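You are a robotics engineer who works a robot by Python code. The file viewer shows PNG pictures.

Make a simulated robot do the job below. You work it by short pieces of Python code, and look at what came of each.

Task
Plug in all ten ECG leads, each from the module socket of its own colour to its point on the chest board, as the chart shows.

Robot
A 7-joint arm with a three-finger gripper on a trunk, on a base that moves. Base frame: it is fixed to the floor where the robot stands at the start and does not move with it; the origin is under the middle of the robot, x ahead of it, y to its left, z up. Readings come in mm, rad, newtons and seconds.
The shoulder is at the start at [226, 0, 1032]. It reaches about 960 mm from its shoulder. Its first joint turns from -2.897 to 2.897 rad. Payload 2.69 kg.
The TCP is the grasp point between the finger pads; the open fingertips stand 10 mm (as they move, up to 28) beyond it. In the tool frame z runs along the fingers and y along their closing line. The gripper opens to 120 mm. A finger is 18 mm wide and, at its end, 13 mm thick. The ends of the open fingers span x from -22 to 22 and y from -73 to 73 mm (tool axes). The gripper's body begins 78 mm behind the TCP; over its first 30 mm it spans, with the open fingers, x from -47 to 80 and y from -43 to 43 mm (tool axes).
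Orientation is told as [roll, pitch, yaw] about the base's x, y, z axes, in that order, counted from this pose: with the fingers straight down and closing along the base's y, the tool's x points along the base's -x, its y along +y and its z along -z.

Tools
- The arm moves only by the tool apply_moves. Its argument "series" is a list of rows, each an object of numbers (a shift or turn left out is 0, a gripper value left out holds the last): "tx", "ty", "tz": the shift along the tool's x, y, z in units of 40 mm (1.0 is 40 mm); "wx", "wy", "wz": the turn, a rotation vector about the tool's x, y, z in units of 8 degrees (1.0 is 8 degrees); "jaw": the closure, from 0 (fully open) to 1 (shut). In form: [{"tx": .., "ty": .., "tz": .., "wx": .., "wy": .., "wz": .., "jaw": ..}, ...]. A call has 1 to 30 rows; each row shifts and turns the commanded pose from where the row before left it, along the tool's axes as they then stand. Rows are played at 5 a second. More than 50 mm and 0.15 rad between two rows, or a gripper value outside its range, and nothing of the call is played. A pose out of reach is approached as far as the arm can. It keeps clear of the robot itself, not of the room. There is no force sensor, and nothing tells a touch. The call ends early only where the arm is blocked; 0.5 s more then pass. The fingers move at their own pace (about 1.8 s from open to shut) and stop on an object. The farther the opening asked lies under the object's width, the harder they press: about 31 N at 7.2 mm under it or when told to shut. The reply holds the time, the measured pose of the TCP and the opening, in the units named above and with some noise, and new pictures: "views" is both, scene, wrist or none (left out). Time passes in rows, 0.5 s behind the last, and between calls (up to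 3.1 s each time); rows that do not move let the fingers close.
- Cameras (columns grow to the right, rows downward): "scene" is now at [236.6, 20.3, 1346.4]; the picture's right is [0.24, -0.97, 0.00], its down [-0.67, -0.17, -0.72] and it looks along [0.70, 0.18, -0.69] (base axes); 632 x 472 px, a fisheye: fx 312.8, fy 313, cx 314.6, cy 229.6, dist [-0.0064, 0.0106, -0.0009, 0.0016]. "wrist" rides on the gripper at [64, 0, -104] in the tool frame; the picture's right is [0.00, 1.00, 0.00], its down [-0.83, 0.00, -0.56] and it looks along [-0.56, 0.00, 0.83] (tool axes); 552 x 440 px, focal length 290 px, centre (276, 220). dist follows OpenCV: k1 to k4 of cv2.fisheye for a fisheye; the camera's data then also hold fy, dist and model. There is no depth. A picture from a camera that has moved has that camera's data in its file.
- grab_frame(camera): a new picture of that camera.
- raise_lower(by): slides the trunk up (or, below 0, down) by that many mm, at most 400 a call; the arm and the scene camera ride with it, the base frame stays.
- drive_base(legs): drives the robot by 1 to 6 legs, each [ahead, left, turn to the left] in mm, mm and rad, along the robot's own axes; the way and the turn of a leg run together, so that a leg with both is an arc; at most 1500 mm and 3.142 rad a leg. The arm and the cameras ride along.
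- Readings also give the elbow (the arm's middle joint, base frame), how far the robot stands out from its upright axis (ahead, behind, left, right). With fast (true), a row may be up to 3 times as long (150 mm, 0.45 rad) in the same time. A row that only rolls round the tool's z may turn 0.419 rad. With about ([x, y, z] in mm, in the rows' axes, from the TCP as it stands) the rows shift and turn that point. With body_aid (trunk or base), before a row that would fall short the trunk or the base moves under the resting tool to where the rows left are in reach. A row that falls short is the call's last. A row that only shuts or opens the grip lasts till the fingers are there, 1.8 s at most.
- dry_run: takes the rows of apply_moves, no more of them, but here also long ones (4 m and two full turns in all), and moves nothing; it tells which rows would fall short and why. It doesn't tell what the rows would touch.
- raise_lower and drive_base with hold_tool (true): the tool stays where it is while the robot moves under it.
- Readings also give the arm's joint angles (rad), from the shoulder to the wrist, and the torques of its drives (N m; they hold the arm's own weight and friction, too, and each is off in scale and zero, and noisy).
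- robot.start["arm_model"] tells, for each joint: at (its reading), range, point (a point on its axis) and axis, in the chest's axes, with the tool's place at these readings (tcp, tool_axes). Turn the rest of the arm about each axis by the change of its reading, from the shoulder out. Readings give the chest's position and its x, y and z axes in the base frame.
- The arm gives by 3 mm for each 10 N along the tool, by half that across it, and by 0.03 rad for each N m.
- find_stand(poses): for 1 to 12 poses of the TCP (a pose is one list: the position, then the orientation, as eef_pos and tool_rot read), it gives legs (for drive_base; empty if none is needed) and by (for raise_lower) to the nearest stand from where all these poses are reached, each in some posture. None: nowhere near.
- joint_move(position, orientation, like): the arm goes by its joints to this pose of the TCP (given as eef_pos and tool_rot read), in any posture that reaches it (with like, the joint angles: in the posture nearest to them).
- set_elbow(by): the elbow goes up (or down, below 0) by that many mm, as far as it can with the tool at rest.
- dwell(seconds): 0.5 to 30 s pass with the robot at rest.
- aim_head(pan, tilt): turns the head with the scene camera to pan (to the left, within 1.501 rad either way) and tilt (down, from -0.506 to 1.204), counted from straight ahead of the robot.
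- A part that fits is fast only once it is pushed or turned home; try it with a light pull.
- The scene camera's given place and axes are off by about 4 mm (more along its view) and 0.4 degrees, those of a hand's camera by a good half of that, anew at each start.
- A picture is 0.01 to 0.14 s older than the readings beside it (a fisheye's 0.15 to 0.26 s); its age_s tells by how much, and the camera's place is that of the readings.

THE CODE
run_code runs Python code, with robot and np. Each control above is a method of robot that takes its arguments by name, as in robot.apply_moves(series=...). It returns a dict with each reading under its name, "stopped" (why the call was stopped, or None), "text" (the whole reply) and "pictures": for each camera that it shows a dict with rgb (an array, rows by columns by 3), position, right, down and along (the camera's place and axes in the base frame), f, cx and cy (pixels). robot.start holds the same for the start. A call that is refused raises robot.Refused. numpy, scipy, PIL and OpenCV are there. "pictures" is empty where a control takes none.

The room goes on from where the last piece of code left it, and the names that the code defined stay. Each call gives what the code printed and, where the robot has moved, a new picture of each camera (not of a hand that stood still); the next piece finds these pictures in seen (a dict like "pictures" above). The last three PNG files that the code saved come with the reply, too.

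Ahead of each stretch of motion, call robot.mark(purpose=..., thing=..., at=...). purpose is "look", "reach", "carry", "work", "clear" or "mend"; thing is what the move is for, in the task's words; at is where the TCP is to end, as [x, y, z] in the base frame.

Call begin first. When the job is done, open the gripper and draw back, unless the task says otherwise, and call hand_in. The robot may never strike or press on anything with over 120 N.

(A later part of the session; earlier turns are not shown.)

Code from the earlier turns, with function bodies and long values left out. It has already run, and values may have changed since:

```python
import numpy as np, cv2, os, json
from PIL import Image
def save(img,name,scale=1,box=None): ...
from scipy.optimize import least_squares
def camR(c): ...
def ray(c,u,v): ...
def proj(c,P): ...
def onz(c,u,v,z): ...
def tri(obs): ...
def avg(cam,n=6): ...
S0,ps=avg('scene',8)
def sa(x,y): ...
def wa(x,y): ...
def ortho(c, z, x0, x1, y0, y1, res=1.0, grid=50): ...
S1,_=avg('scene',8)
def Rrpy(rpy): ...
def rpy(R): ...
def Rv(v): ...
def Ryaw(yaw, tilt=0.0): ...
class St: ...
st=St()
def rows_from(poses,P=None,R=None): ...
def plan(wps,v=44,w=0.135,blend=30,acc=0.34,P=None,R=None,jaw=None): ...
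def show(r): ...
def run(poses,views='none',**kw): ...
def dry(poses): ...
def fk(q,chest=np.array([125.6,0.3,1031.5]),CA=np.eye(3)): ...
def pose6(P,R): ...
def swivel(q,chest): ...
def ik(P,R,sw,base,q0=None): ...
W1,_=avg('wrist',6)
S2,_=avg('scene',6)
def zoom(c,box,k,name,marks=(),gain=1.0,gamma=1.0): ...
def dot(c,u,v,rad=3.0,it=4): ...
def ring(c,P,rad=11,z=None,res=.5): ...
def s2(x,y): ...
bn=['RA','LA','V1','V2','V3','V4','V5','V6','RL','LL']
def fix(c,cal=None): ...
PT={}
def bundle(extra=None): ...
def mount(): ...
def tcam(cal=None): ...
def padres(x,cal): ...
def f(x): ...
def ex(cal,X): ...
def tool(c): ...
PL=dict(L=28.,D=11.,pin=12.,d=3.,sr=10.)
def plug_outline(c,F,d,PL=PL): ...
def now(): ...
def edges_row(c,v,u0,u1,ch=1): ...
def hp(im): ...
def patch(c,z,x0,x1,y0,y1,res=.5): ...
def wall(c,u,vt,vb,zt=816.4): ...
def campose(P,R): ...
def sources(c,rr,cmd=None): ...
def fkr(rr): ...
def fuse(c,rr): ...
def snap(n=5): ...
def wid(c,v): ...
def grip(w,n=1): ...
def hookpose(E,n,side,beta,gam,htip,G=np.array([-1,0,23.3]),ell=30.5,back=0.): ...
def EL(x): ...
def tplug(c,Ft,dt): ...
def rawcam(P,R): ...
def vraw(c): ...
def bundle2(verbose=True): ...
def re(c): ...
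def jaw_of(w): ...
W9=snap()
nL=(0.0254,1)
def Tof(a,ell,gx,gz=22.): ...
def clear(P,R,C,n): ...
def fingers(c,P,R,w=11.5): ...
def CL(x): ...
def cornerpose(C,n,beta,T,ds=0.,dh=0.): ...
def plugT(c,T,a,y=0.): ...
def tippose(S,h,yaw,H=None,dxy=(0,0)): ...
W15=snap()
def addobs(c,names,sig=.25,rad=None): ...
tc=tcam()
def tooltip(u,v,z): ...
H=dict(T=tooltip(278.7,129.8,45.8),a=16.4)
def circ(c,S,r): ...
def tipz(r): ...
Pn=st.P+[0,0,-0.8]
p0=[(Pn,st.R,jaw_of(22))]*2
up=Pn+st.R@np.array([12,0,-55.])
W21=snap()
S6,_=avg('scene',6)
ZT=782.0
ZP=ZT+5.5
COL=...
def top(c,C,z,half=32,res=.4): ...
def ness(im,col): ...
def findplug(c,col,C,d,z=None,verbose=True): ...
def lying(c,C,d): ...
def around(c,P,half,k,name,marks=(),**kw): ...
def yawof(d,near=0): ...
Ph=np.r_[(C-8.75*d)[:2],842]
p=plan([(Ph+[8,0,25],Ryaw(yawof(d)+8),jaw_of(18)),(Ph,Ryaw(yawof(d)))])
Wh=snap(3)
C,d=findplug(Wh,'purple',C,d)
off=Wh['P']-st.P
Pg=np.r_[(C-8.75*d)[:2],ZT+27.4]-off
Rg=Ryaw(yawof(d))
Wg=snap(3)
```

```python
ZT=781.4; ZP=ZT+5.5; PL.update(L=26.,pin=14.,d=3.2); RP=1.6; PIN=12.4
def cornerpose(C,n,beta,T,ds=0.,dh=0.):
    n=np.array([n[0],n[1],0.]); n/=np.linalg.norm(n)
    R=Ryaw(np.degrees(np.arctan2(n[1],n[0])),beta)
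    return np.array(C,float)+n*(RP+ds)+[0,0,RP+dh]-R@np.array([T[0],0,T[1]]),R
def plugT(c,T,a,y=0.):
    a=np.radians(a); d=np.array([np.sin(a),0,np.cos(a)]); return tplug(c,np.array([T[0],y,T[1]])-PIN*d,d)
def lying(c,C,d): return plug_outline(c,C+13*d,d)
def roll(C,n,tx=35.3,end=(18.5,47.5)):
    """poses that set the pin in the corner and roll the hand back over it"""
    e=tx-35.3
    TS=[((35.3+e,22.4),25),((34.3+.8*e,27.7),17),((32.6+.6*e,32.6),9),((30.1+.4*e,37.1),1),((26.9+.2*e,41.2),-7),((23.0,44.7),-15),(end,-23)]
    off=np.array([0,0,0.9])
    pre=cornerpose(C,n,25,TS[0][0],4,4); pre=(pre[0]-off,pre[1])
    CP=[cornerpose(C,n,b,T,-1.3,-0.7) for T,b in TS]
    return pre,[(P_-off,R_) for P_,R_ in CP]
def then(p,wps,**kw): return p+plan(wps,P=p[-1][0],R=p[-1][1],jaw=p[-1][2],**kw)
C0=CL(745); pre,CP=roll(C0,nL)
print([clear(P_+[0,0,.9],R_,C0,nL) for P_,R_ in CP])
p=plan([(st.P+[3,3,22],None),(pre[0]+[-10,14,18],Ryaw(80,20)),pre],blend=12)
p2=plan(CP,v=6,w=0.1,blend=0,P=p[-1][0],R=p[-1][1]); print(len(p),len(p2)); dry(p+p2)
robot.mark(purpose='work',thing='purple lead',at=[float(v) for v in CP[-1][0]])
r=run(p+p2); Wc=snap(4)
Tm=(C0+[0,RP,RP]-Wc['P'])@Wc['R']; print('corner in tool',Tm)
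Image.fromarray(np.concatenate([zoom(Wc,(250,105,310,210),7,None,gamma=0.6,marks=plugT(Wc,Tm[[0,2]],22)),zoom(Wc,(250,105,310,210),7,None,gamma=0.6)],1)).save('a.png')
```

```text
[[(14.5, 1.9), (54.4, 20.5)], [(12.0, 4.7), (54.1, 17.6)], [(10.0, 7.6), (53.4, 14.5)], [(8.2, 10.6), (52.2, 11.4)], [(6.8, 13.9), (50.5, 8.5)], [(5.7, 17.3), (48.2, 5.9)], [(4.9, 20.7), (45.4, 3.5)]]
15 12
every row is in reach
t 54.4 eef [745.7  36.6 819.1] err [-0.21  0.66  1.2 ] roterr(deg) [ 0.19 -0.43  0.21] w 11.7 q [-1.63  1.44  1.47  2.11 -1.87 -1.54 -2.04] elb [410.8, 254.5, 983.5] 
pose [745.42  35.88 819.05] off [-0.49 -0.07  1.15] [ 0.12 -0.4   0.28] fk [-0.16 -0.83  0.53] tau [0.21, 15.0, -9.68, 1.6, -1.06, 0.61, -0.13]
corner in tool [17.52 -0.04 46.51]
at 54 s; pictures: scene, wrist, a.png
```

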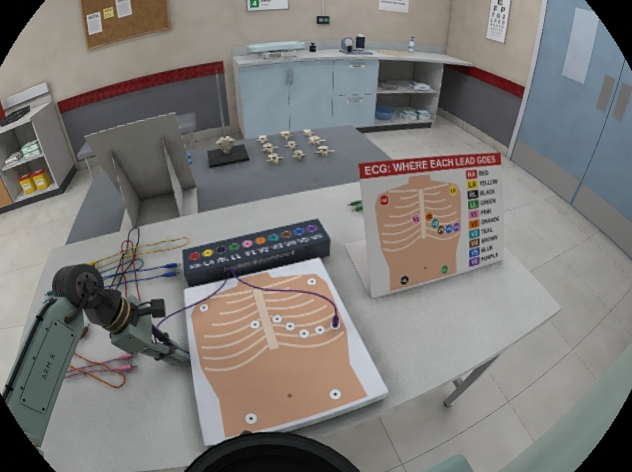

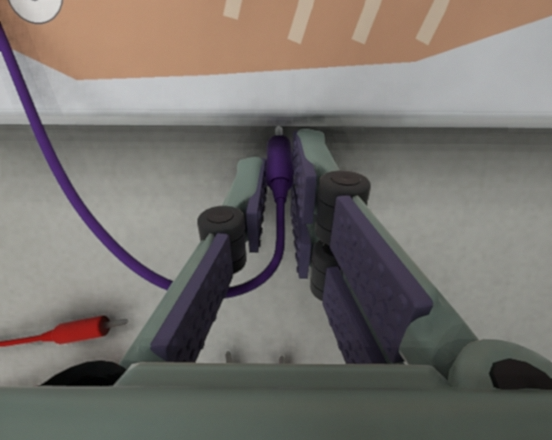

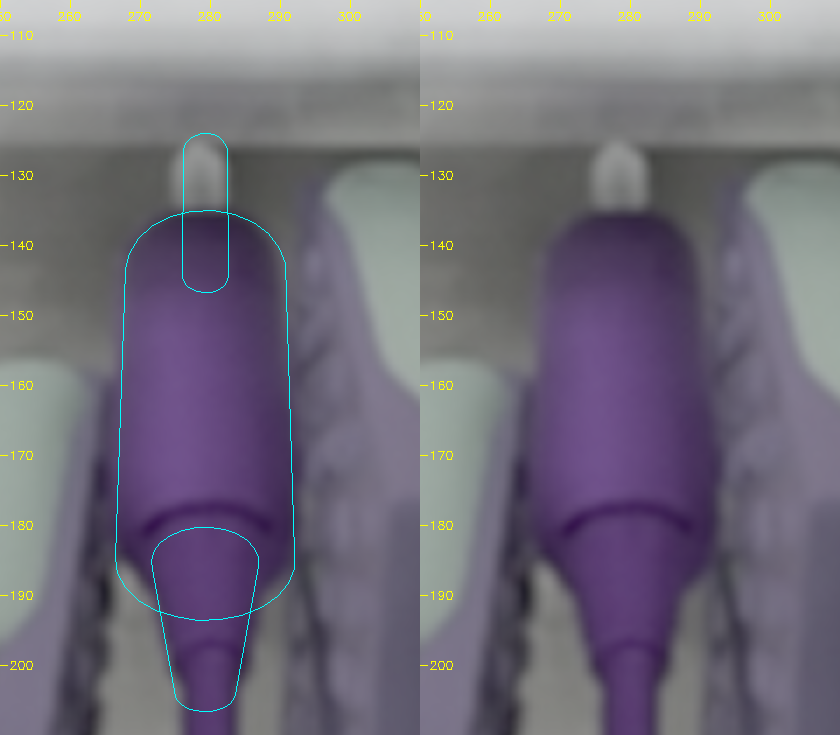

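```python
s0,s1,s2_=fix(S0),fix(S1),fix(S2)
zoom(S2,(335,145,515,310),5,'a.png')
def b1(x,y): return (360+(x+.5)/7-.5,120+(y+.5)/7-.5)
print(tri([(s1,*b1(35,78)),(s2_,358.3,166.2)]),tri([(s1,*b1(858,55)),(s2_,499.5,154.5)]))
print(onz(s1,*b1(108,855),ZT),onz(s1,*b1(892,705),ZT),onz(s2_,344.3,246.5,ZT),onz(s2_,370.5,299,ZT))
w15=re(W15)
print(onz(w15,71,67,ZT),onz(w15,47,225,ZT))
```

```text
(array([ 893.99, -413.34, 1051.49]), [array([-0.2, -0. ]), array([0.2, 0. ])]) (array([ 862.94, -835.76, 1046.75]), [array([-0.4,  0.3]), array([ 0.4, -0.3])])
[ 762.2  -406.08  781.4 ] [ 715.93 -821.16  781.4 ] [ 943.97 -423.47  781.4 ] [ 761.47 -406.75  781.4 ]
[ 761.31 -405.19  781.4 ] [ 947.08 -421.7   781.4 ]
at 54 s; pictures: a.png
```

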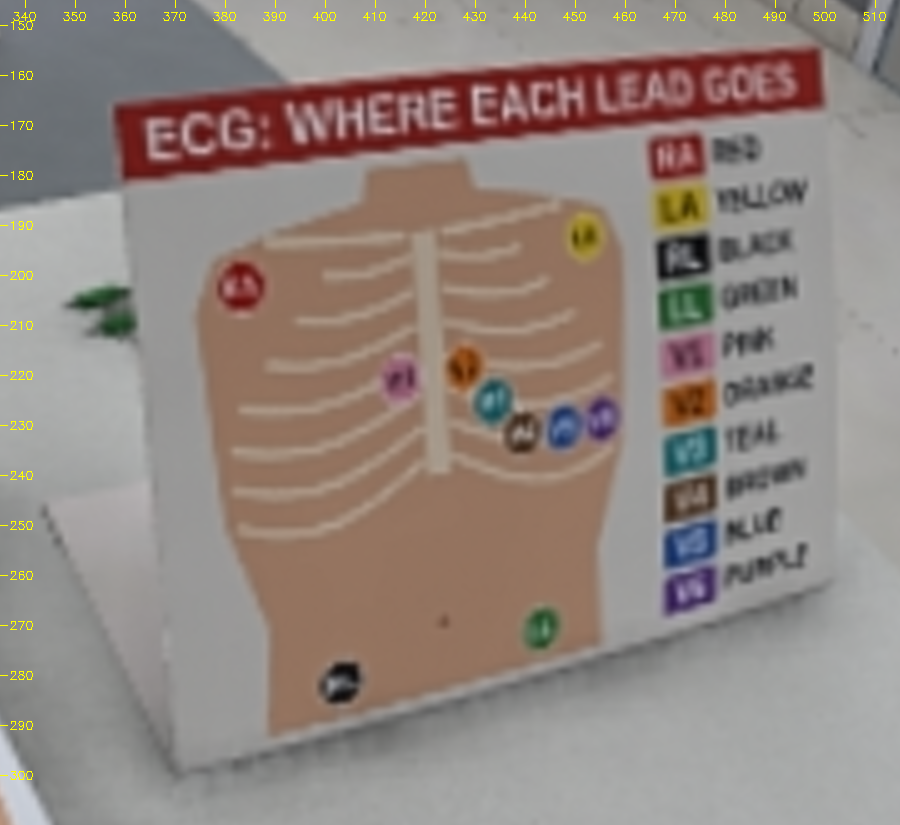

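```python
def tippose(S,h,yaw,dxy=(0,0)):
    R=Ryaw(yaw,H['a']); return np.array(S,float)+[dxy[0],dxy[1],h+RP]-R@H['T'],R
def inhand(u,v,z,vr,ur=279.4):
    """tip centre pixel and depth; vr: row of the top of the dark ring at the plug's rear"""
    T=tooltip(u,v,z); best=None
    for a in np.arange(0,45,.1):
        d=np.array([np.sin(np.radians(a)),0,np.cos(np.radians(a))]); n=np.array([d[2],0,-d[0]])
        e=abs(proj(tc,T-38.6*d+4.0*n)[1]-vr)
        if best is None or e<best[0]: best=(e,a)
    return dict(T=T,a=best[1])
print(inhand(279,129.3,47.4,174.0))
H=inhand(278.6,128.6,46.6,177.2); print(H)
def liftoff(): return [(st.P+st.R@[0,0,-2.]+[0,0,1],st.R,1.0),(st.P+st.R@[0,0,-7.]+[0,0,3],st.R,1.0)]
Ph,Rh=tippose(PT['purple'],7,-15)
p=then(liftoff(),[([750,35,905],Ryaw(80,-12)),([870,-220,985],Ryaw(15,10)),(Ph+[0,0,40],Rh),(Ph,Rh)])
print(len(p),Ph); dry(p)
robot.mark(purpose='carry',thing='purple lead',at=[float(v) for v in Ph])
r=run(p); Wm=snap(4)
def hov(c,S,name='a.png'):
    Image.fromarray(np.concatenate([zoom(c,(250,90,310,205),7,None,gamma=0.7,marks=plugT(c,H['T'][[0,2]],H['a'],H['T'][1])+[proj(c,S)]),zoom(c,(250,90,310,205),7,None,gamma=0.7)],1)).save(name); print('socket px',proj(c,S))
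hov(Wm,PT['purple'])
```

```text
{'T': array([16.3 , -0.15, 47.4 ]), 'a': np.float64(16.400000000000002)}
{'T': array([16.89, -0.36, 46.6 ]), 'a': np.float64(19.200000000000003)}
20 [ 972.99 -339.81  900.37]
every row is in reach
t 58.8 eef [ 972.3 -340.1  901.9] err [-0.69 -0.29  1.53] roterr(deg) [-0.05 -0.4  -0.11] w 11.7 q [-0.4   1.74  1.48  1.59 -1.46 -1.45 -0.95] elb [736.3, 2.6, 1085.4] 
pose [ 972.93 -340.78  901.31] off [-0.06 -0.96  0.93] [ 0.04 -0.39 -0.14] fk [ 0.05 -1.01  0.54] tau [-0.72, 21.31, -11.11, -1.17, 0.47, 0.45, -0.17]
socket px [280.15 116.56]
at 59 s; pictures: scene, wrist, a.png
```

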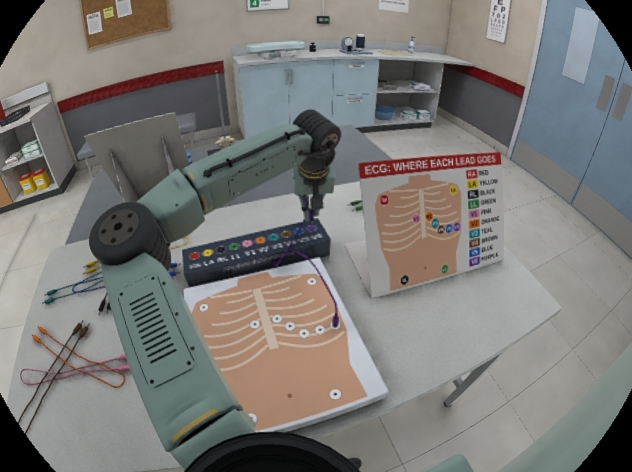

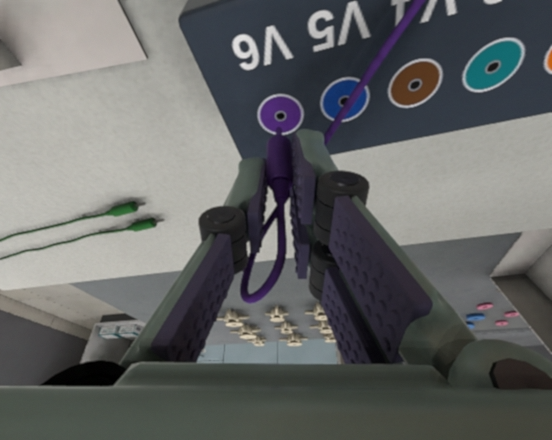

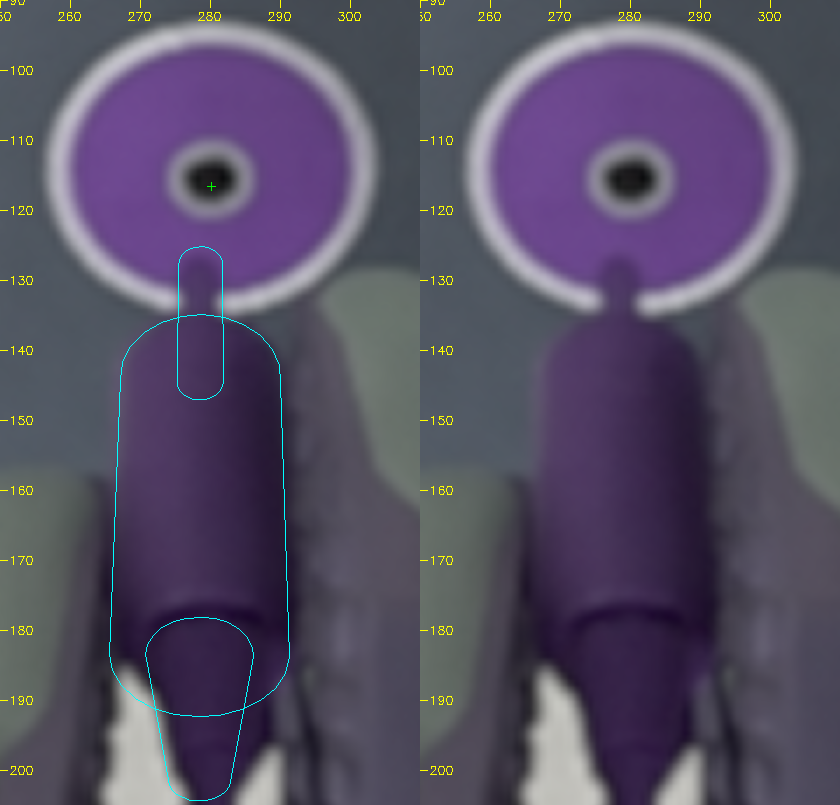

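```python
def insert(c,S,what,push=6.5):
    e=c['P']+c['R']@H['T']-S; off=fkr(c['rd'])[0]-st.P; bias=c['P']-fkr(c['rd'])[0]; print('tip err',e)
    tip=lambda r:fkr(r)[0]+bias+fkr(r)[1]@H['T']-S
    Pz=st.P-e   # command that puts the tip's centre on the surface
    robot.mark(purpose='work',thing=what,at=[float(v) for v in Pz-[0,0,PIN]])
    r=run(plan([(Pz+[0,0,3.5],None),(Pz+[0,0,-5.5],None)],v=5,blend=0,acc=.6)); t=tip(r); print('  first push: tip',t)
    if t[2]>-0.8: print('NOT IN'); return None
    r=run(plan([(Pz+[0,0,-PIN-push],None)],v=5,acc=.6)); t1=tip(r); zc=fkr(r)[0][2]; print('  pressed: tip',t1,'force ~',round((zc-st.P[2]-max(off[2],.5))*3.3,1))
    r=run(plan([([st.P[0],st.P[1],zc-max(off[2],.5)+1.5],None)],v=6,acc=.6)); t2=tip(r); print('  pulled: tip',t2)
    w=snap(3); Image.fromarray(np.concatenate([zoom(w,(245,105,315,210),6,None,gamma=.7,marks=[circ(w,S,5.5)]),zoom(w,(245,105,315,210),6,None,gamma=.7)],1)).save('a.png'); return w
H=inhand(278.5,129.4,46.6,177.2); print(H)
S=onz(Wm,280.0,115.6,PT['purple'][2]); print(S)
Wi=insert(Wm,S,'purple lead into the module')
```

```text
{'T': array([16.49, -0.41, 46.6 ]), 'a': np.float64(18.5)}
[ 971.72 -339.93  842.21]
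tip err [ 1.21 -1.13  9.67]
t 60.0 eef [ 971.8 -341.6  887.7] err [ 0.02 -2.92  2.49] roterr(deg) [-0.1  -0.38 -0.01] w 11.7 q [-0.41  1.72  1.5   1.61 -1.44 -1.44 -0.96] elb [741.6, 6.1, 1076.8] 
  first push: tip [-0.33  0.19 -3.77]
t 61.1 eef [ 970.6 -340.5  880.2] err [-1.18 -1.82  8.39] roterr(deg) [-0.14 -0.73  0.12] w 11.7 q [-0.41  1.71  1.51  1.62 -1.43 -1.42 -0.97] elb [738.3, 4.3, 1078.7] 
  pressed: tip [  0.47  -0.36 -11.54] force ~ 24.3
t 61.8 eef [ 971.  -340.6  880.2] err [-0.78 -1.92 -0.47] roterr(deg) [-0.23 -0.23 -0.13] w 11.7 q [-0.41  1.71  1.51  1.62 -1.44 -1.43 -0.97] elb [736.8, 4.9, 1078.2] 
  pulled: tip [ -0.3    0.36 -11.94]
pose [ 971.88 -339.64  879.72] off [ 0.1  -0.96 -0.95] [-0.17 -0.21 -0.04] fk [-0.12 -0.48 -1.37] tau [-0.6, 23.14, -12.15, -1.49, 0.51, 0.02, -0.09]
at 62 s; pictures: scene, wrist, a.png
```

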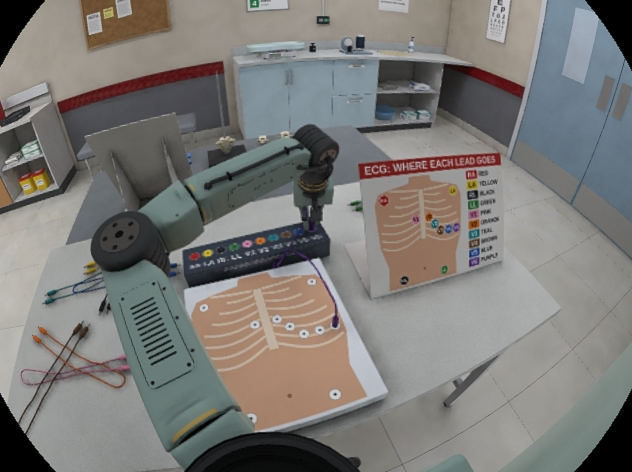

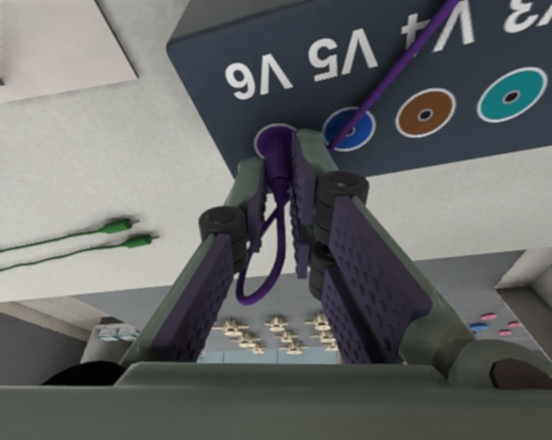

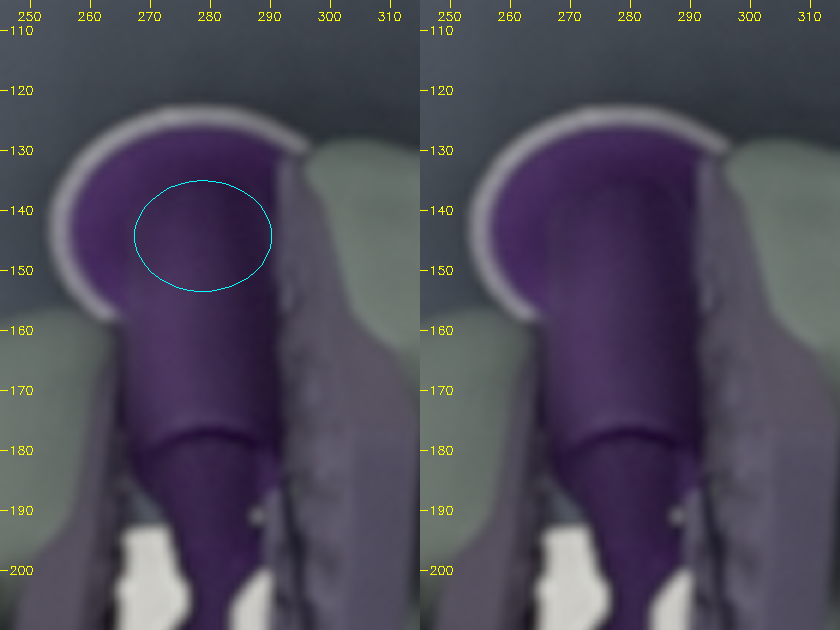

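```python
def letgo(w=22):
    Pn=st.P+[0,0,-1.3]; p0=[(Pn,st.R,jaw_of(w))]
    return p0,Pn+st.R@np.array([12,0,-58.])
robot.mark(purpose='clear',thing='purple lead',at=[945,-330,935])
p0,up=letgo()
w1=re(W1); w21=re(W21)
Cb1,db1=findplug(w21,'blue',(985,42),(-0.05,-1)); Cb2,db2=findplug(w21,'blue',(1015,38),(-0.05,-1))
p=then(p0,[(up,None),([945,-230,985],Ryaw(15,10),jaw_of(17)),([975,20,930],Ryaw(78,0))])
dry(p); r=run(p); Wa=snap(3); Sa,_=avg('scene',6)
zoom(Sa,(170,200,370,400),5,'b.png')
```

```text
Traceback (most recent call last):
  File "code51", line 7, in <module>
    w1=re(W1); w21=re(W21)
  File "code28", line 8, in re
    d=campose(c['P'],c['R']); d.update({k:c[k] for k in c if k not in d}); return d
              ~^^^^^
KeyError: 'P'
at 62 s; pictures: none, as the robot has not moved
```

```python
w1=fix(W1); w21=re(W21)
Cb1,db1=findplug(w21,'blue',(985,42),(-0.05,-1)); Cb2,db2=findplug(w21,'blue',(1015,38),(-0.05,-1))
p=then(p0,[(up,None),([945,-230,985],Ryaw(15,10),jaw_of(17)),([975,20,930],Ryaw(78,0))])
dry(p); r=run(p); Wa=snap(3); Sa,_=avg('scene',6)
zoom(Sa,(170,200,370,400),5,'b.png')
```

```text
blue centre [988.8   38.86] dir -94.8 rms 0.09
blue centre [1019.43   34.58] dir -98.4 rms 0.11
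every row is in reach
t 65.7 eef [974.9  18.7 931.2] err [-0.1 -1.3  1.2] roterr(deg) [-0.16 -0.2   0.09] w 17.2 q [-0.91  1.77  1.45  1.35 -1.74 -1.73 -1.84] elb [647.0, 153.9, 1099.9] 
pose [974.31  19.51 931.12] off [-0.69 -0.49  1.12] [-0.21 -0.28  0.1 ] fk [-1.13 -0.84  1.12] tau [-0.63, 22.86, -10.39, -1.11, 0.05, 0.11, -0.09]
at 66 s; pictures: scene, wrist, b.png
```

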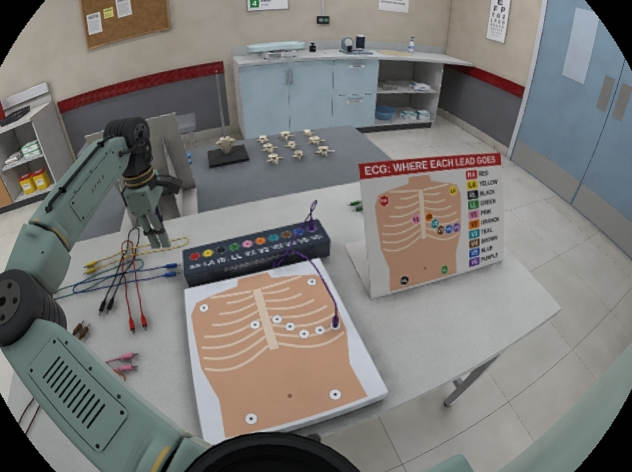

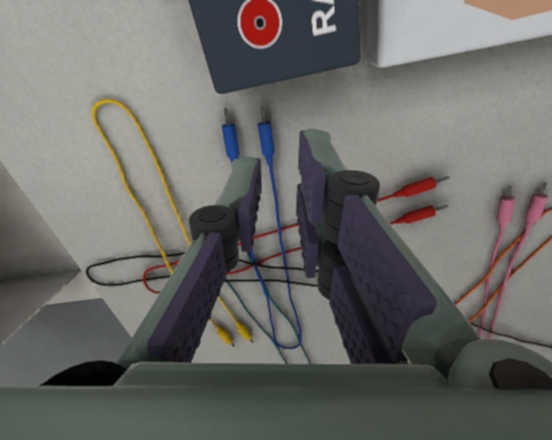

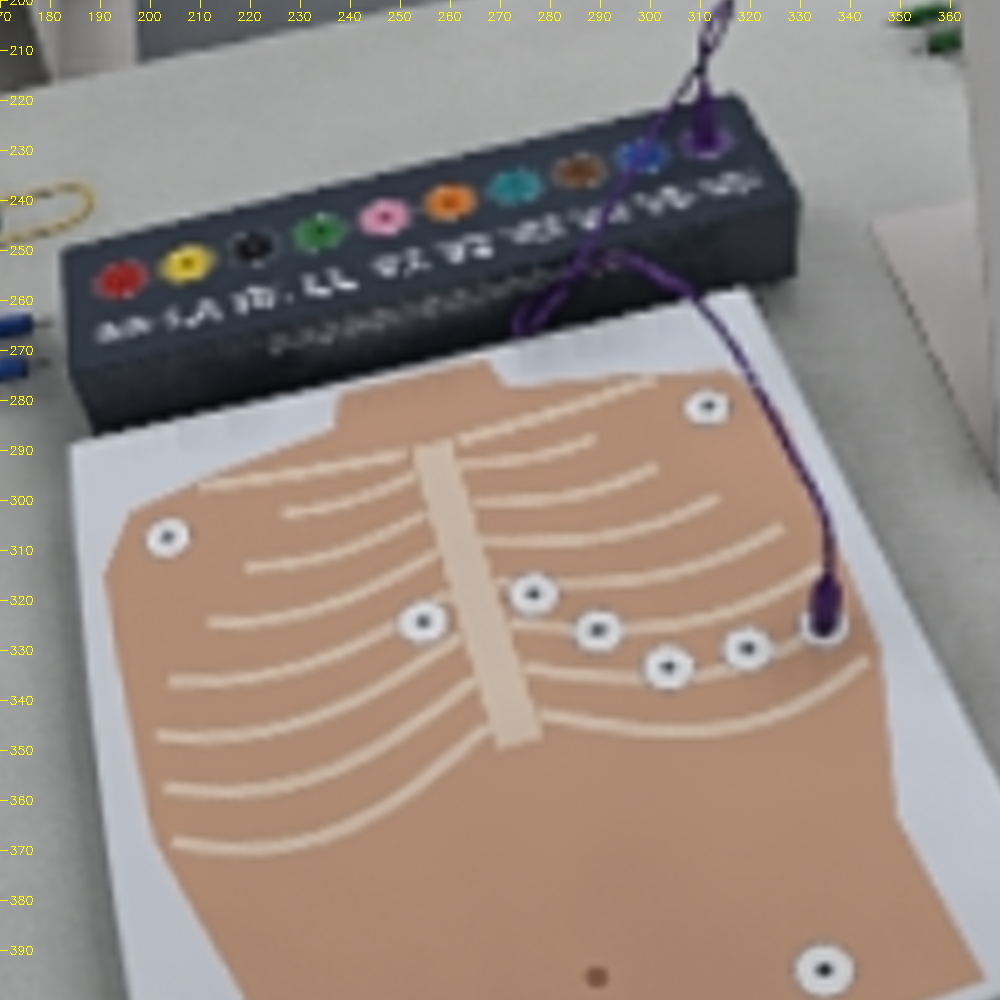

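```python
def hoverpose(C,d,near=60,z=840): return np.r_[(C-8.8*d)[:2],z],Ryaw(yawof(d,near))
def pick(col,C,d,near=60,z=None,hoverpic=None):
    """from the hover: refine, go down, close lightly"""
    global Wh,Wg
    z=z or ZP; Wh=hoverpic or snap(3); C2,d2=findplug(Wh,col,C,d,z)
    if np.linalg.norm(C2-C)>6.5 or d2@d<.97:
        print('FAR FROM GUESS'); zoom(Wh,(200,40,360,240),4,'a.png',marks=lying(Wh,C2,d2)); return None
    C,d=C2,d2; off=Wh['P']-st.P; off[:2]*=.5; off[2]=0.8
    Pg=np.r_[(C-8.8*d)[:2],z+22.2]-off; Rg=Ryaw(yawof(d,near))
    r=run(plan([(Pg+[0,0,10],Rg,None),(Pg,Rg,None)],v=20,blend=0)+[(Pg,Rg,jaw_of(8.3))]); Wg=snap(3)
    ct=(C-Wg['P'])@Wg['R']; print('plug in tool',ct)
    Image.fromarray(np.concatenate([zoom(Wh,(245,75,315,215),4,None,marks=lying(Wh,C,d)),zoom(Wg,(245,75,315,215),4,None,marks=lying(Wg,C,d),gamma=.7)],1)).save('b.png')
    return ct if 10.5<r['grip_width']<13.2 else print('GRIP?')
C,d=findplug(Wa,'blue',Cb1,db1)
Ph,Rh=hoverpose(C,d)
robot.mark(purpose='reach',thing='blue lead',at=[float(Ph[0]),float(Ph[1]),809.])
r=run(plan([(Ph+[0,0,30],Rh),(Ph,Rh)]))
ct=pick('blue',C,d)
```

```text
blue centre [989.93  37.58] dir -94.4 rms 0.06
t 67.2 eef [989.9  46.1 841. ] err [-0.71 -0.26  1.  ] roterr(deg) [-0.12 -0.11  0.07] w 17.2 q [-0.91  1.67  1.55  1.31 -1.66 -1.61 -1.9 ] elb [646.0, 158.2, 1056.8] 
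pose [990.02  46.12 841.23] off [-0.59 -0.23  1.23] [-0.1  -0.03 -0.01] fk [ 0.1  -0.73  1.33] tau [0.36, 23.26, -10.47, -0.73, 0.07, 0.09, -0.09]
blue centre [990.27  38.09] dir -94.4 rms 0.08
t 68.9 eef [991.2  47.8 809.7] err [-0.04  0.82  1.4 ] roterr(deg) [-0.12 -0.11  0.07] w 11.7 q [-0.92  1.6   1.58  1.32 -1.61 -1.57 -1.91] elb [645.2, 161.2, 1044.1] 
pose [991.24  47.09 809.49] off [-0.    0.1   1.19] [-0.2  -0.07  0.01] fk [ 0.58 -0.34  1.31] tau [-0.5, 23.58, -10.52, 0.14, -0.01, 0.08, -0.13]
plug in tool [ 8.97  0.31 22.62]
at 69 s; pictures: scene, wrist, b.png
```

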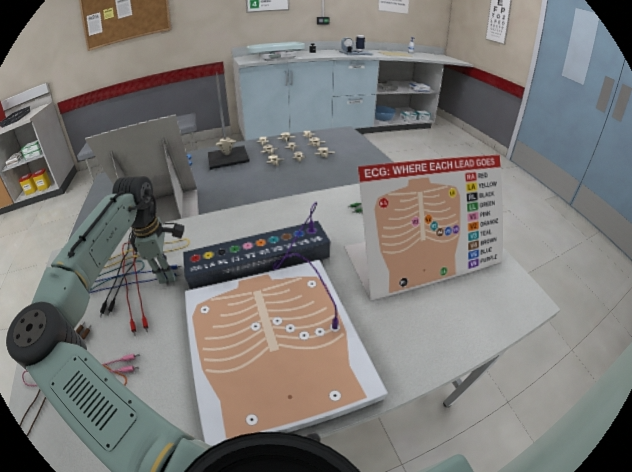

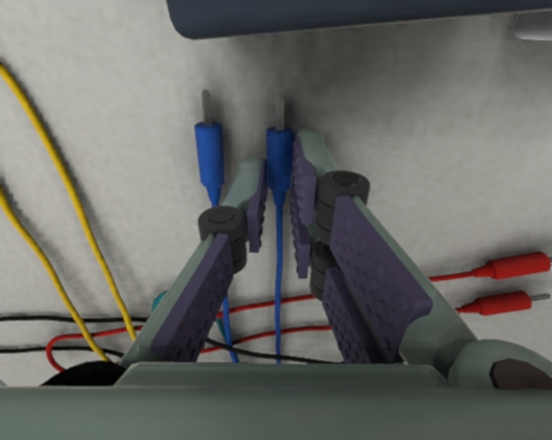

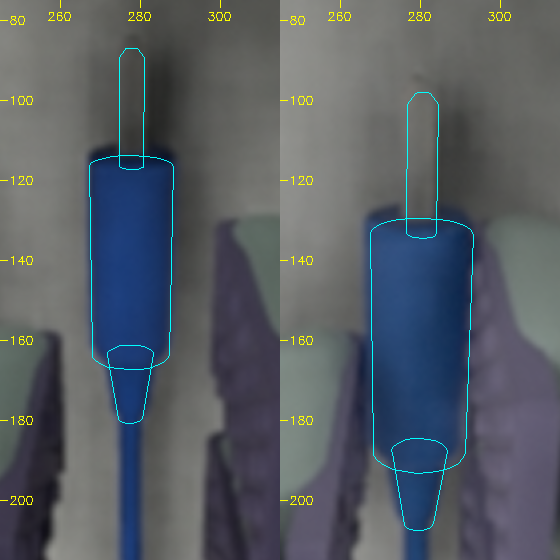

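```python
def upright(C0,n,tx,what,via=None):
    global Wc,H
    pre,CP=roll(C0,n,tx); n3=np.r_[n,0]/np.linalg.norm(n); yw=np.degrees(np.arctan2(n[1],n[0]))
    p=plan([(st.P+[0,0,26],None)]+(via or [])+[(pre[0]+12*n3+[0,0,20],Ryaw(yw,20)),pre],blend=12)
    p=then(p,CP,v=6,w=0.11,blend=0)
    t=robot.dry_run(series=rows_from([p[i] for i in np.unique(np.linspace(0,len(p)-1,min(30,len(p))).round().astype(int))]))['text']
    if 'every row' not in t: print(t); return None
    robot.mark(purpose='work',thing=what,at=[float(v) for v in CP[-1][0]])
    r=run(p); Wc=snap(3); Tm=(C0+n3*RP+[0,0,RP]-Wc['P'])@Wc['R']; print('corner in tool',Tm)
    H=dict(T=np.array([Tm[0]-.8,-.3,Tm[2]]),a=19.)
    return Tm if (r['grip_width']>10.5 and not r['stopped']) else print('LOST?')
def carry(S,yaw,what,via,h=7,last=40):
    global Wm
    Ph,Rh=tippose(S,h,yaw); p=then(liftoff(),via+[(Ph+[0,0,last],Rh),(Ph,Rh)])
    t=robot.dry_run(series=rows_from([p[i] for i in np.unique(np.linspace(0,len(p)-1,min(30,len(p))).round().astype(int))]))['text']
    if 'every row' not in t: print(t); return None
    robot.mark(purpose='carry',thing=what,at=[float(v) for v in Ph])
    r=run(p); Wm=snap(4); hov(Wm,S); return Wm
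if upright(CL(862),nL,36.1,'blue lead') is not None:
    zoom(Wc,(250,105,310,210),5,'b.png',gamma=0.6,marks=plugT(Wc,H['T'][[0,2]],19))
    carry(PT['V5'],55,'blue lead',[([860,30,905],Ryaw(85,-12)),([750,-190,955],Ryaw(62,12))])
```

```text
t 72.9 eef [863.4  35.3 818.3] err [0.49 2.33 0.4 ] roterr(deg) [ 0.19 -0.32  0.34] w 11.7 q [-1.32  1.47  1.46  1.74 -1.85 -1.53 -1.97] elb [524.6, 234.2, 993.9] 
pose [862.82  34.3  817.99] off [-0.09  1.33  0.1 ] [ 0.15 -0.31  0.26] fk [0.43 0.67 0.43] tau [1.38, 17.99, -11.64, 1.84, -1.36, 0.63, -0.12]
corner in tool [19.24  0.22 46.07]
t 76.9 eef [ 706.4 -256.9  875.5] err [ 0.07 -0.15  0.81] roterr(deg) [-0.17 -0.28  0.12] w 11.7 q [-0.53  1.95  1.51  2.33 -1.76 -1.66 -2.76] elb [703.9, 33.7, 1166.2] 
pose [ 705.75 -256.05  875.96] off [-0.59  0.71  1.27] [-0.18 -0.15  0.1 ] fk [-0.61  0.81  1.41] tau [-0.04, 13.43, -8.42, -2.76, 0.16, -0.49, -0.09]
socket px [277.51 114.09]
at 77 s; pictures: scene, wrist, b.png, a.png
```

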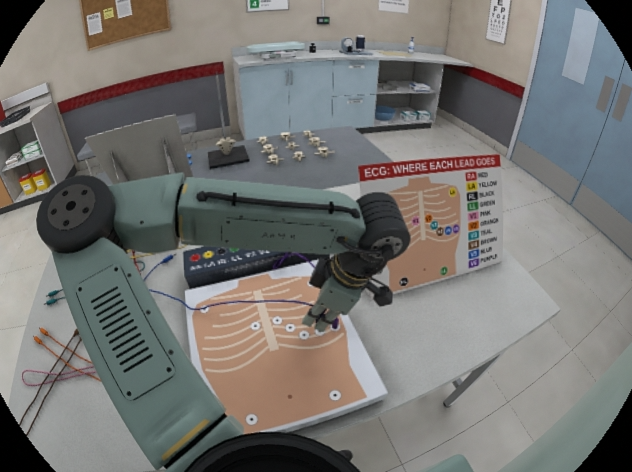

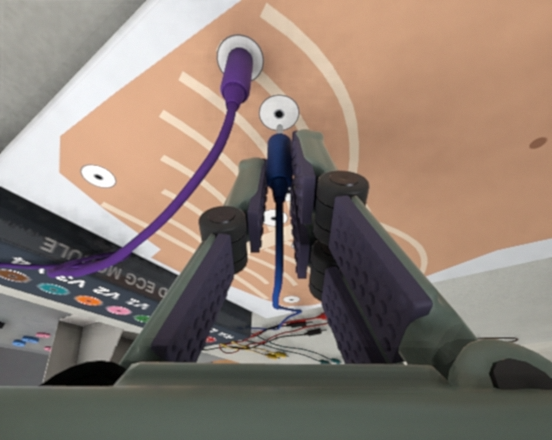

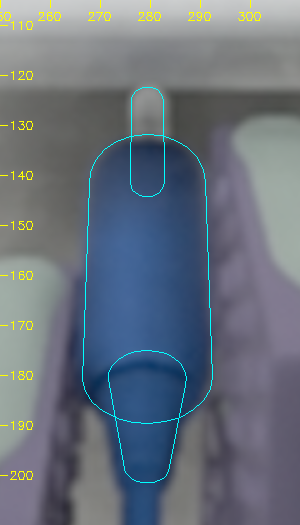

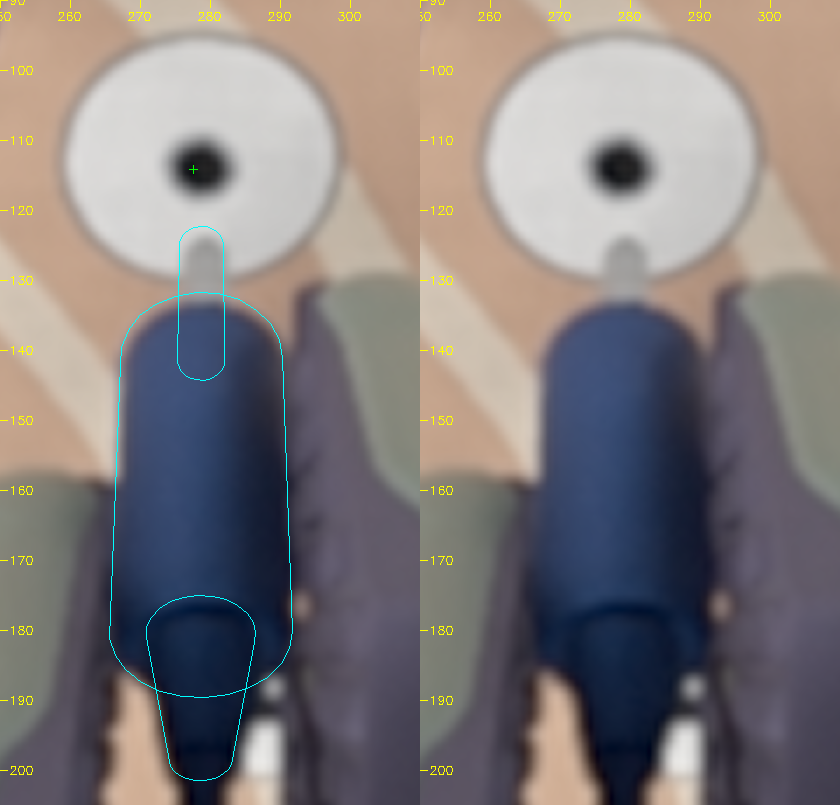

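```python
def plugin(name,what,u,vend,vr,hole=None,z=None,push=6.0):
    global H,S,Wi
    H=inhand(u,vend+3.1,z or H['T'][2],vr); print(H)
    if hole is None:
        uv=proj(Wm,PT[name]); rr=6 if name in bn else 4.2
        hole=dot(Wm,*dot(Wm,*uv,rr+1),rr); print('hole',np.round(hole,2))
    S=onz(Wm,*hole,PT[name][2]); print('S',S,S-PT[name])
    Wi=insert(Wm,S,what,push); return Wi
plugin('V5','blue lead into V5',279.4,123.7,177.2,z=46.3);
```

```text
{'T': array([17.88,  0.04, 46.3 ]), 'a': np.float64(20.6)}
hole [278.65 113.96]
S [ 704.65 -258.65  816.52] [-0.53  0.28  0.  ]
tip err [0.15 0.97 9.84]
t 78.6 eef [ 706.3 -257.4  860.9] err [0.11 0.32 1.55] roterr(deg) [0.05 0.03 0.08] w 11.7 q [-0.51  1.93  1.55  2.33 -1.72 -1.65 -2.77] elb [709.4, 29.3, 1158.0] 
  first push: tip [-0.15 -1.18 -4.77]
t 79.9 eef [ 705.6 -257.9  854.9] err [-0.59 -0.18  8.45] roterr(deg) [ 0.04 -0.29  0.04] w 11.7 q [-0.5   1.93  1.58  2.34 -1.7  -1.63 -2.78] elb [710.9, 28.6, 1157.5] 
  pressed: tip [  0.38  -0.77 -11.75] force ~ 22.0
t 80.8 eef [ 705.7 -257.9  854.9] err [-0.49 -0.18  0.29] roterr(deg) [ 0.14 -0.03  0.02] w 11.7 q [-0.5   1.93  1.58  2.34 -1.71 -1.63 -2.78] elb [710.9, 29.8, 1155.1] 
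  pulled: tip [  0.34  -1.97 -11.34]
pose [ 705.9  -258.77  854.92] off [-0.29 -1.04  0.31] [ 0.12 -0.07  0.04] fk [-0.25 -1.44  0.32] tau [-0.51, 14.01, -9.4, -2.95, 0.8, -0.2, -0.12]
at 81 s; pictures: scene, wrist, a.png
```

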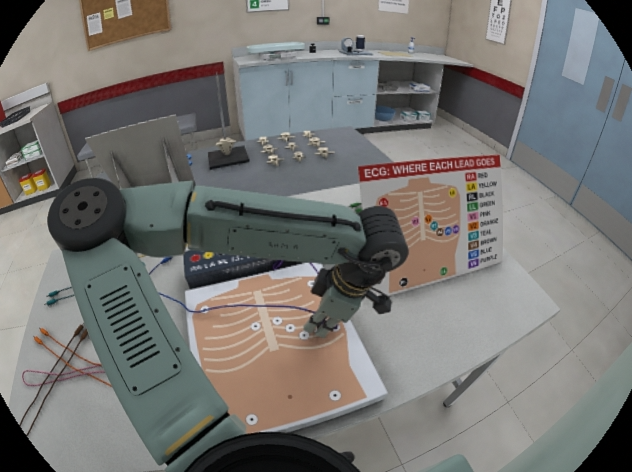

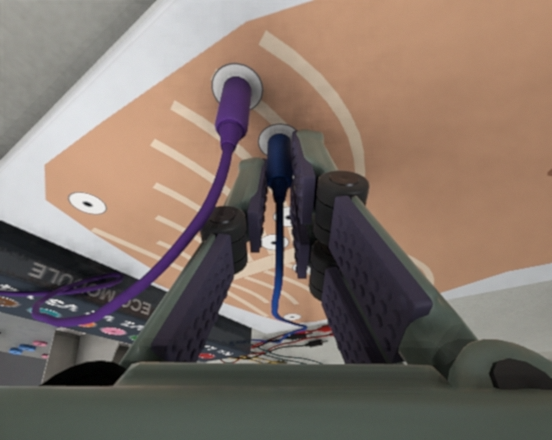

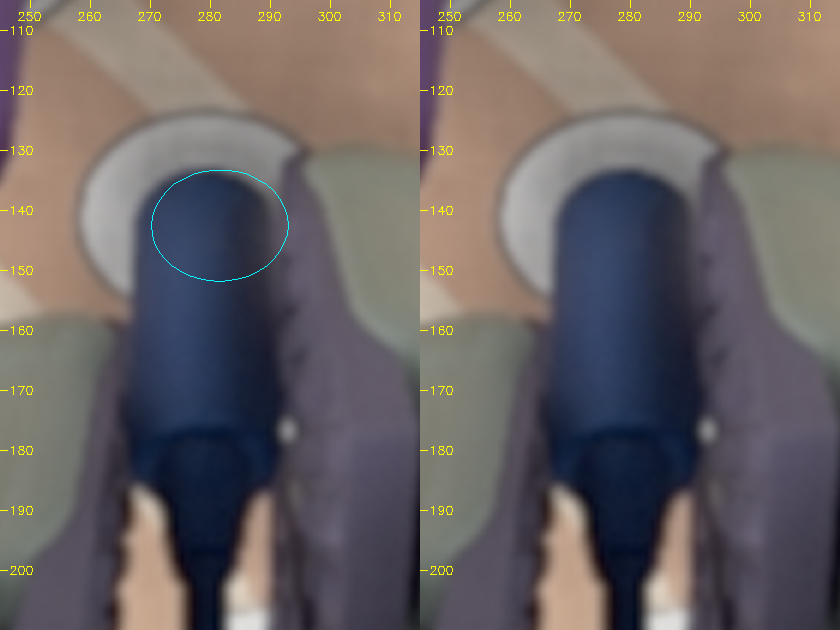

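```python
Sa,_=avg('scene',4); sa_=fix(Sa)
print(onz(sa_,167,259,ZP)); zoom(sa_,(140,235,200,290),8,'b.png')
robot.mark(purpose='clear',thing='blue lead',at=[690,-280,910])
p0,up=letgo()
p=then(p0,[(up,None),([760,-210,985],Ryaw(70,8),jaw_of(17)),([1000,45,935],Ryaw(115,0))])
dry(p); robot.mark(purpose='reach',thing='blue lead',at=[1000,45,935]); r=run(p); Wa=snap(3)
save(ortho(Wa,ZP,880,1130,-60,330,0.5),'a.png')
```

```text
[1057.     47.61  786.9 ]
every row is in reach
t 84.5 eef [998.1  46.2 935.6] err [-1.9  1.2  0.6] roterr(deg) [-0.16 -0.2   0.11] w 16.6 q [-0.86  1.79  1.49  1.2  -1.74 -1.72 -2.37] elb [654.8, 137.7, 1112.2] 
pose [998.78  46.02 936.39] off [-1.22  1.02  1.39] [-0.11 -0.19  0.07] fk [-0.34  0.71  1.85] tau [-0.95, 24.67, -9.51, -0.97, 0.09, 0.11, -0.14]
at 84 s; pictures: scene, wrist, b.png, a.png
```

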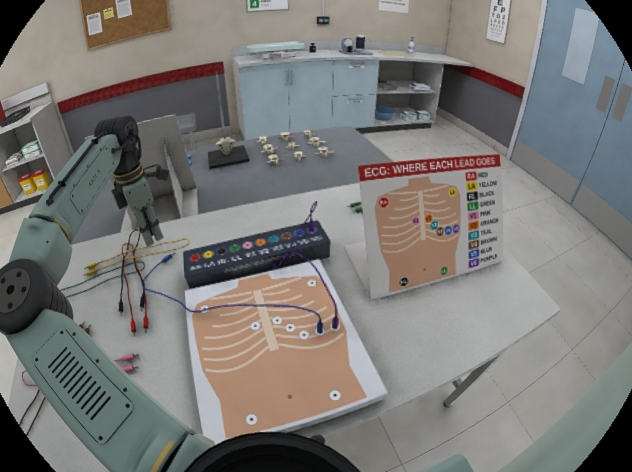

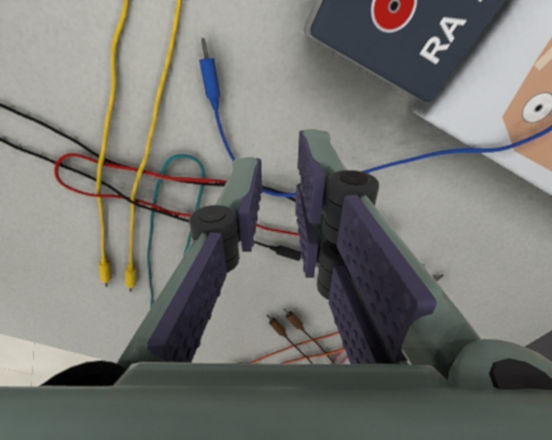

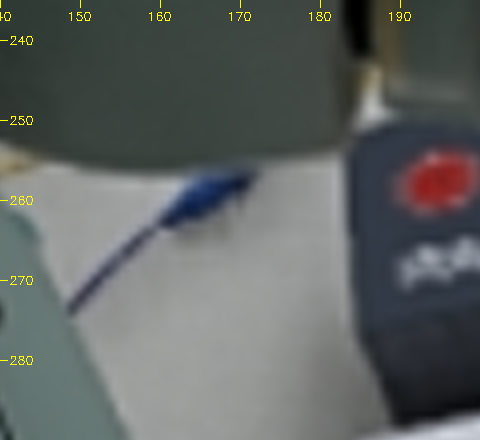

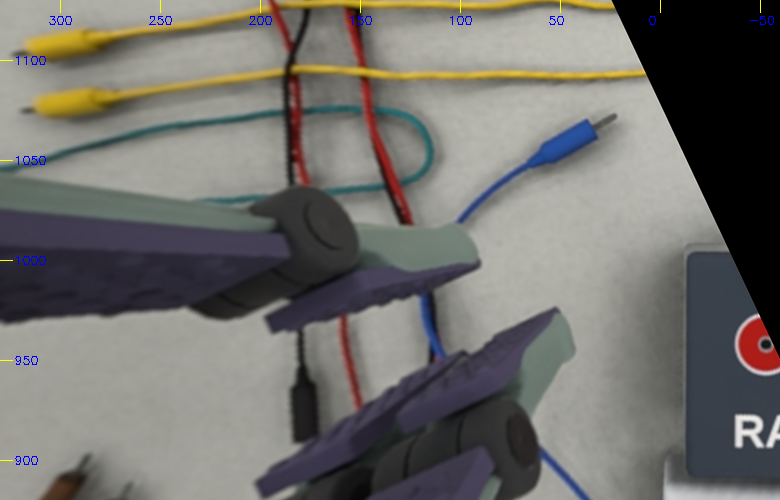

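```python
Sa,_=avg('scene',8); sa_=fix(Sa)
zoom(sa_,(75,220,205,345),8,'a.png',gamma=.85)
C,d=findplug(Wa,'blue',(1060,45),(0.45,-0.9))
```

```text
blue centre [1059.42   45.71] dir -60.3 rms 0.06
at 84 s; pictures: a.png
```

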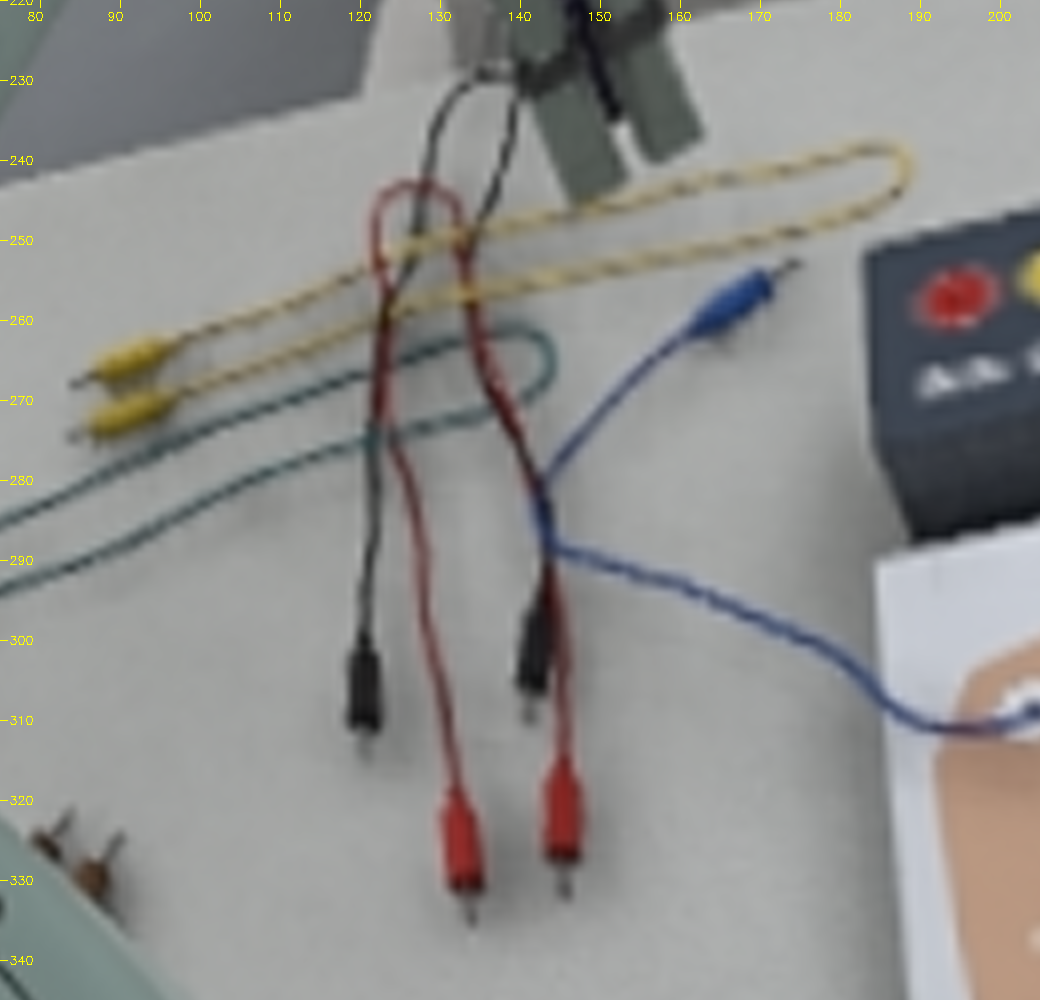

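```python
def hoverpose(C,d,near=60,z=840): return np.r_[(C-7.8*d)[:2],z],Ryaw(yawof(d,near))
def pick(col,C,d,near=60,z=None,hoverpic=None):
    global Wh,Wg
    z=z or ZP; Wh=hoverpic or snap(3); C2,d2=findplug(Wh,col,C,d,z)
    if np.linalg.norm(C2-C)>6.5 or d2@d<.97:
        print('FAR FROM GUESS'); zoom(Wh,(200,40,360,240),4,'a.png',marks=lying(Wh,C2,d2)); return None
    C,d=C2+1.2*d2,d2; off=Wh['P']-st.P; off[:2]*=.5; off[2]=0.9
    Pg=np.r_[(C-9.3*d)[:2],z+22.2]-off; Rg=Ryaw(yawof(d,near))
    r=run(plan([(Pg+[0,0,10],Rg,None),(Pg,Rg,None)],v=20,blend=0)+[(Pg,Rg,jaw_of(8.3))]); Wg=snap(3)
    ct=(C-Wg['P'])@Wg['R']; print('plug in tool',ct)
    Image.fromarray(np.concatenate([zoom(Wh,(245,75,315,215),3,None,marks=lying(Wh,C,d)),zoom(Wg,(245,75,315,215),3,None,marks=lying(Wg,C,d),gamma=.7)],1)).save('b.png')
    return ct if 10.5<r['grip_width']<13.2 else print('GRIP?')
def reach(col,C,d,near=60,via=None,z=None):
    Ph,Rh=hoverpose(C,d,near,(z or ZP)+53); p=plan((via or [])+[(Ph+[0,0,30],Rh,jaw_of(17)),(Ph,Rh)])
    t=robot.dry_run(series=rows_from([p[i] for i in np.unique(np.linspace(0,len(p)-1,min(30,len(p))).round().astype(int))]))['text']
    if 'every row' not in t: print(t); return None
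    robot.mark(purpose='reach',thing=col+' lead',at=[float(Ph[0]),float(Ph[1]),float((z or ZP)+22)])
    run(p); return pick(col,C,d,near,z)
ct=reach('blue',C,d)
if ct is not None:
    upright(CL(795),nL,ct[0]+25.6,'blue lead',via=[([960,60,880],Ryaw(105,5))])
    zoom(Wc,(250,105,310,210),5,'a.png',gamma=0.6,marks=plugT(Wc,H['T'][[0,2]],19))
```

```text
t 85.8 eef [1054.4   52.8  842.6] err [-1.15  0.31  2.7 ] roterr(deg) [ 0.18 -0.09 -0.15] w 16.6 q [-0.7   1.66  1.59  0.92 -1.65 -1.61 -2.32] elb [696.1, 97.6, 1059.3] 
pose [1054.09   52.55  841.67] off [-1.47  0.06  1.77] [ 0.08  0.02 -0.14] fk [-1.27 -0.27  1.31] tau [-0.26, 26.62, -8.79, -0.2, -0.08, 0.03, -0.12]
blue centre [1059.59   46.19] dir -60.5 rms 0.08
t 87.5 eef [1056.9   54.8  809.6] err [0.56 1.59 1.4 ] roterr(deg) [ 0.18 -0.09  0.05] w 12.3 q [-0.7   1.61  1.6   0.92 -1.61 -1.57 -2.32] elb [698.1, 101.8, 1042.1] 
pose [1055.8    53.84  808.92] off [-0.54  0.62  0.72] [ 0.13 -0.06  0.08] fk [-0.4   0.39  0.75] tau [-0.37, 27.04, -8.66, -0.44, -0.01, 0.02, -0.13]
plug in tool [ 9.75  0.52 22.  ]
t 92.0 eef [795.4  34.5 818. ] err [-0.51 -0.17  0.1 ] roterr(deg) [ 0.31 -0.11  0.02] w 12.3 q [-1.5   1.48  1.49  1.96 -1.88 -1.51 -2.01] elb [461.7, 254.1, 999.2] 
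pose [795.41  34.39 818.18] off [-0.5  -0.29  0.28] [ 0.26 -0.13 -0.07] fk [-0.25 -0.36  0.01] tau [0.76, 17.36, -11.25, 0.79, -0.85, 0.52, -0.15]
corner in tool [17.75 -0.46 45.58]
at 92 s; pictures: scene, wrist, b.png, a.png
```

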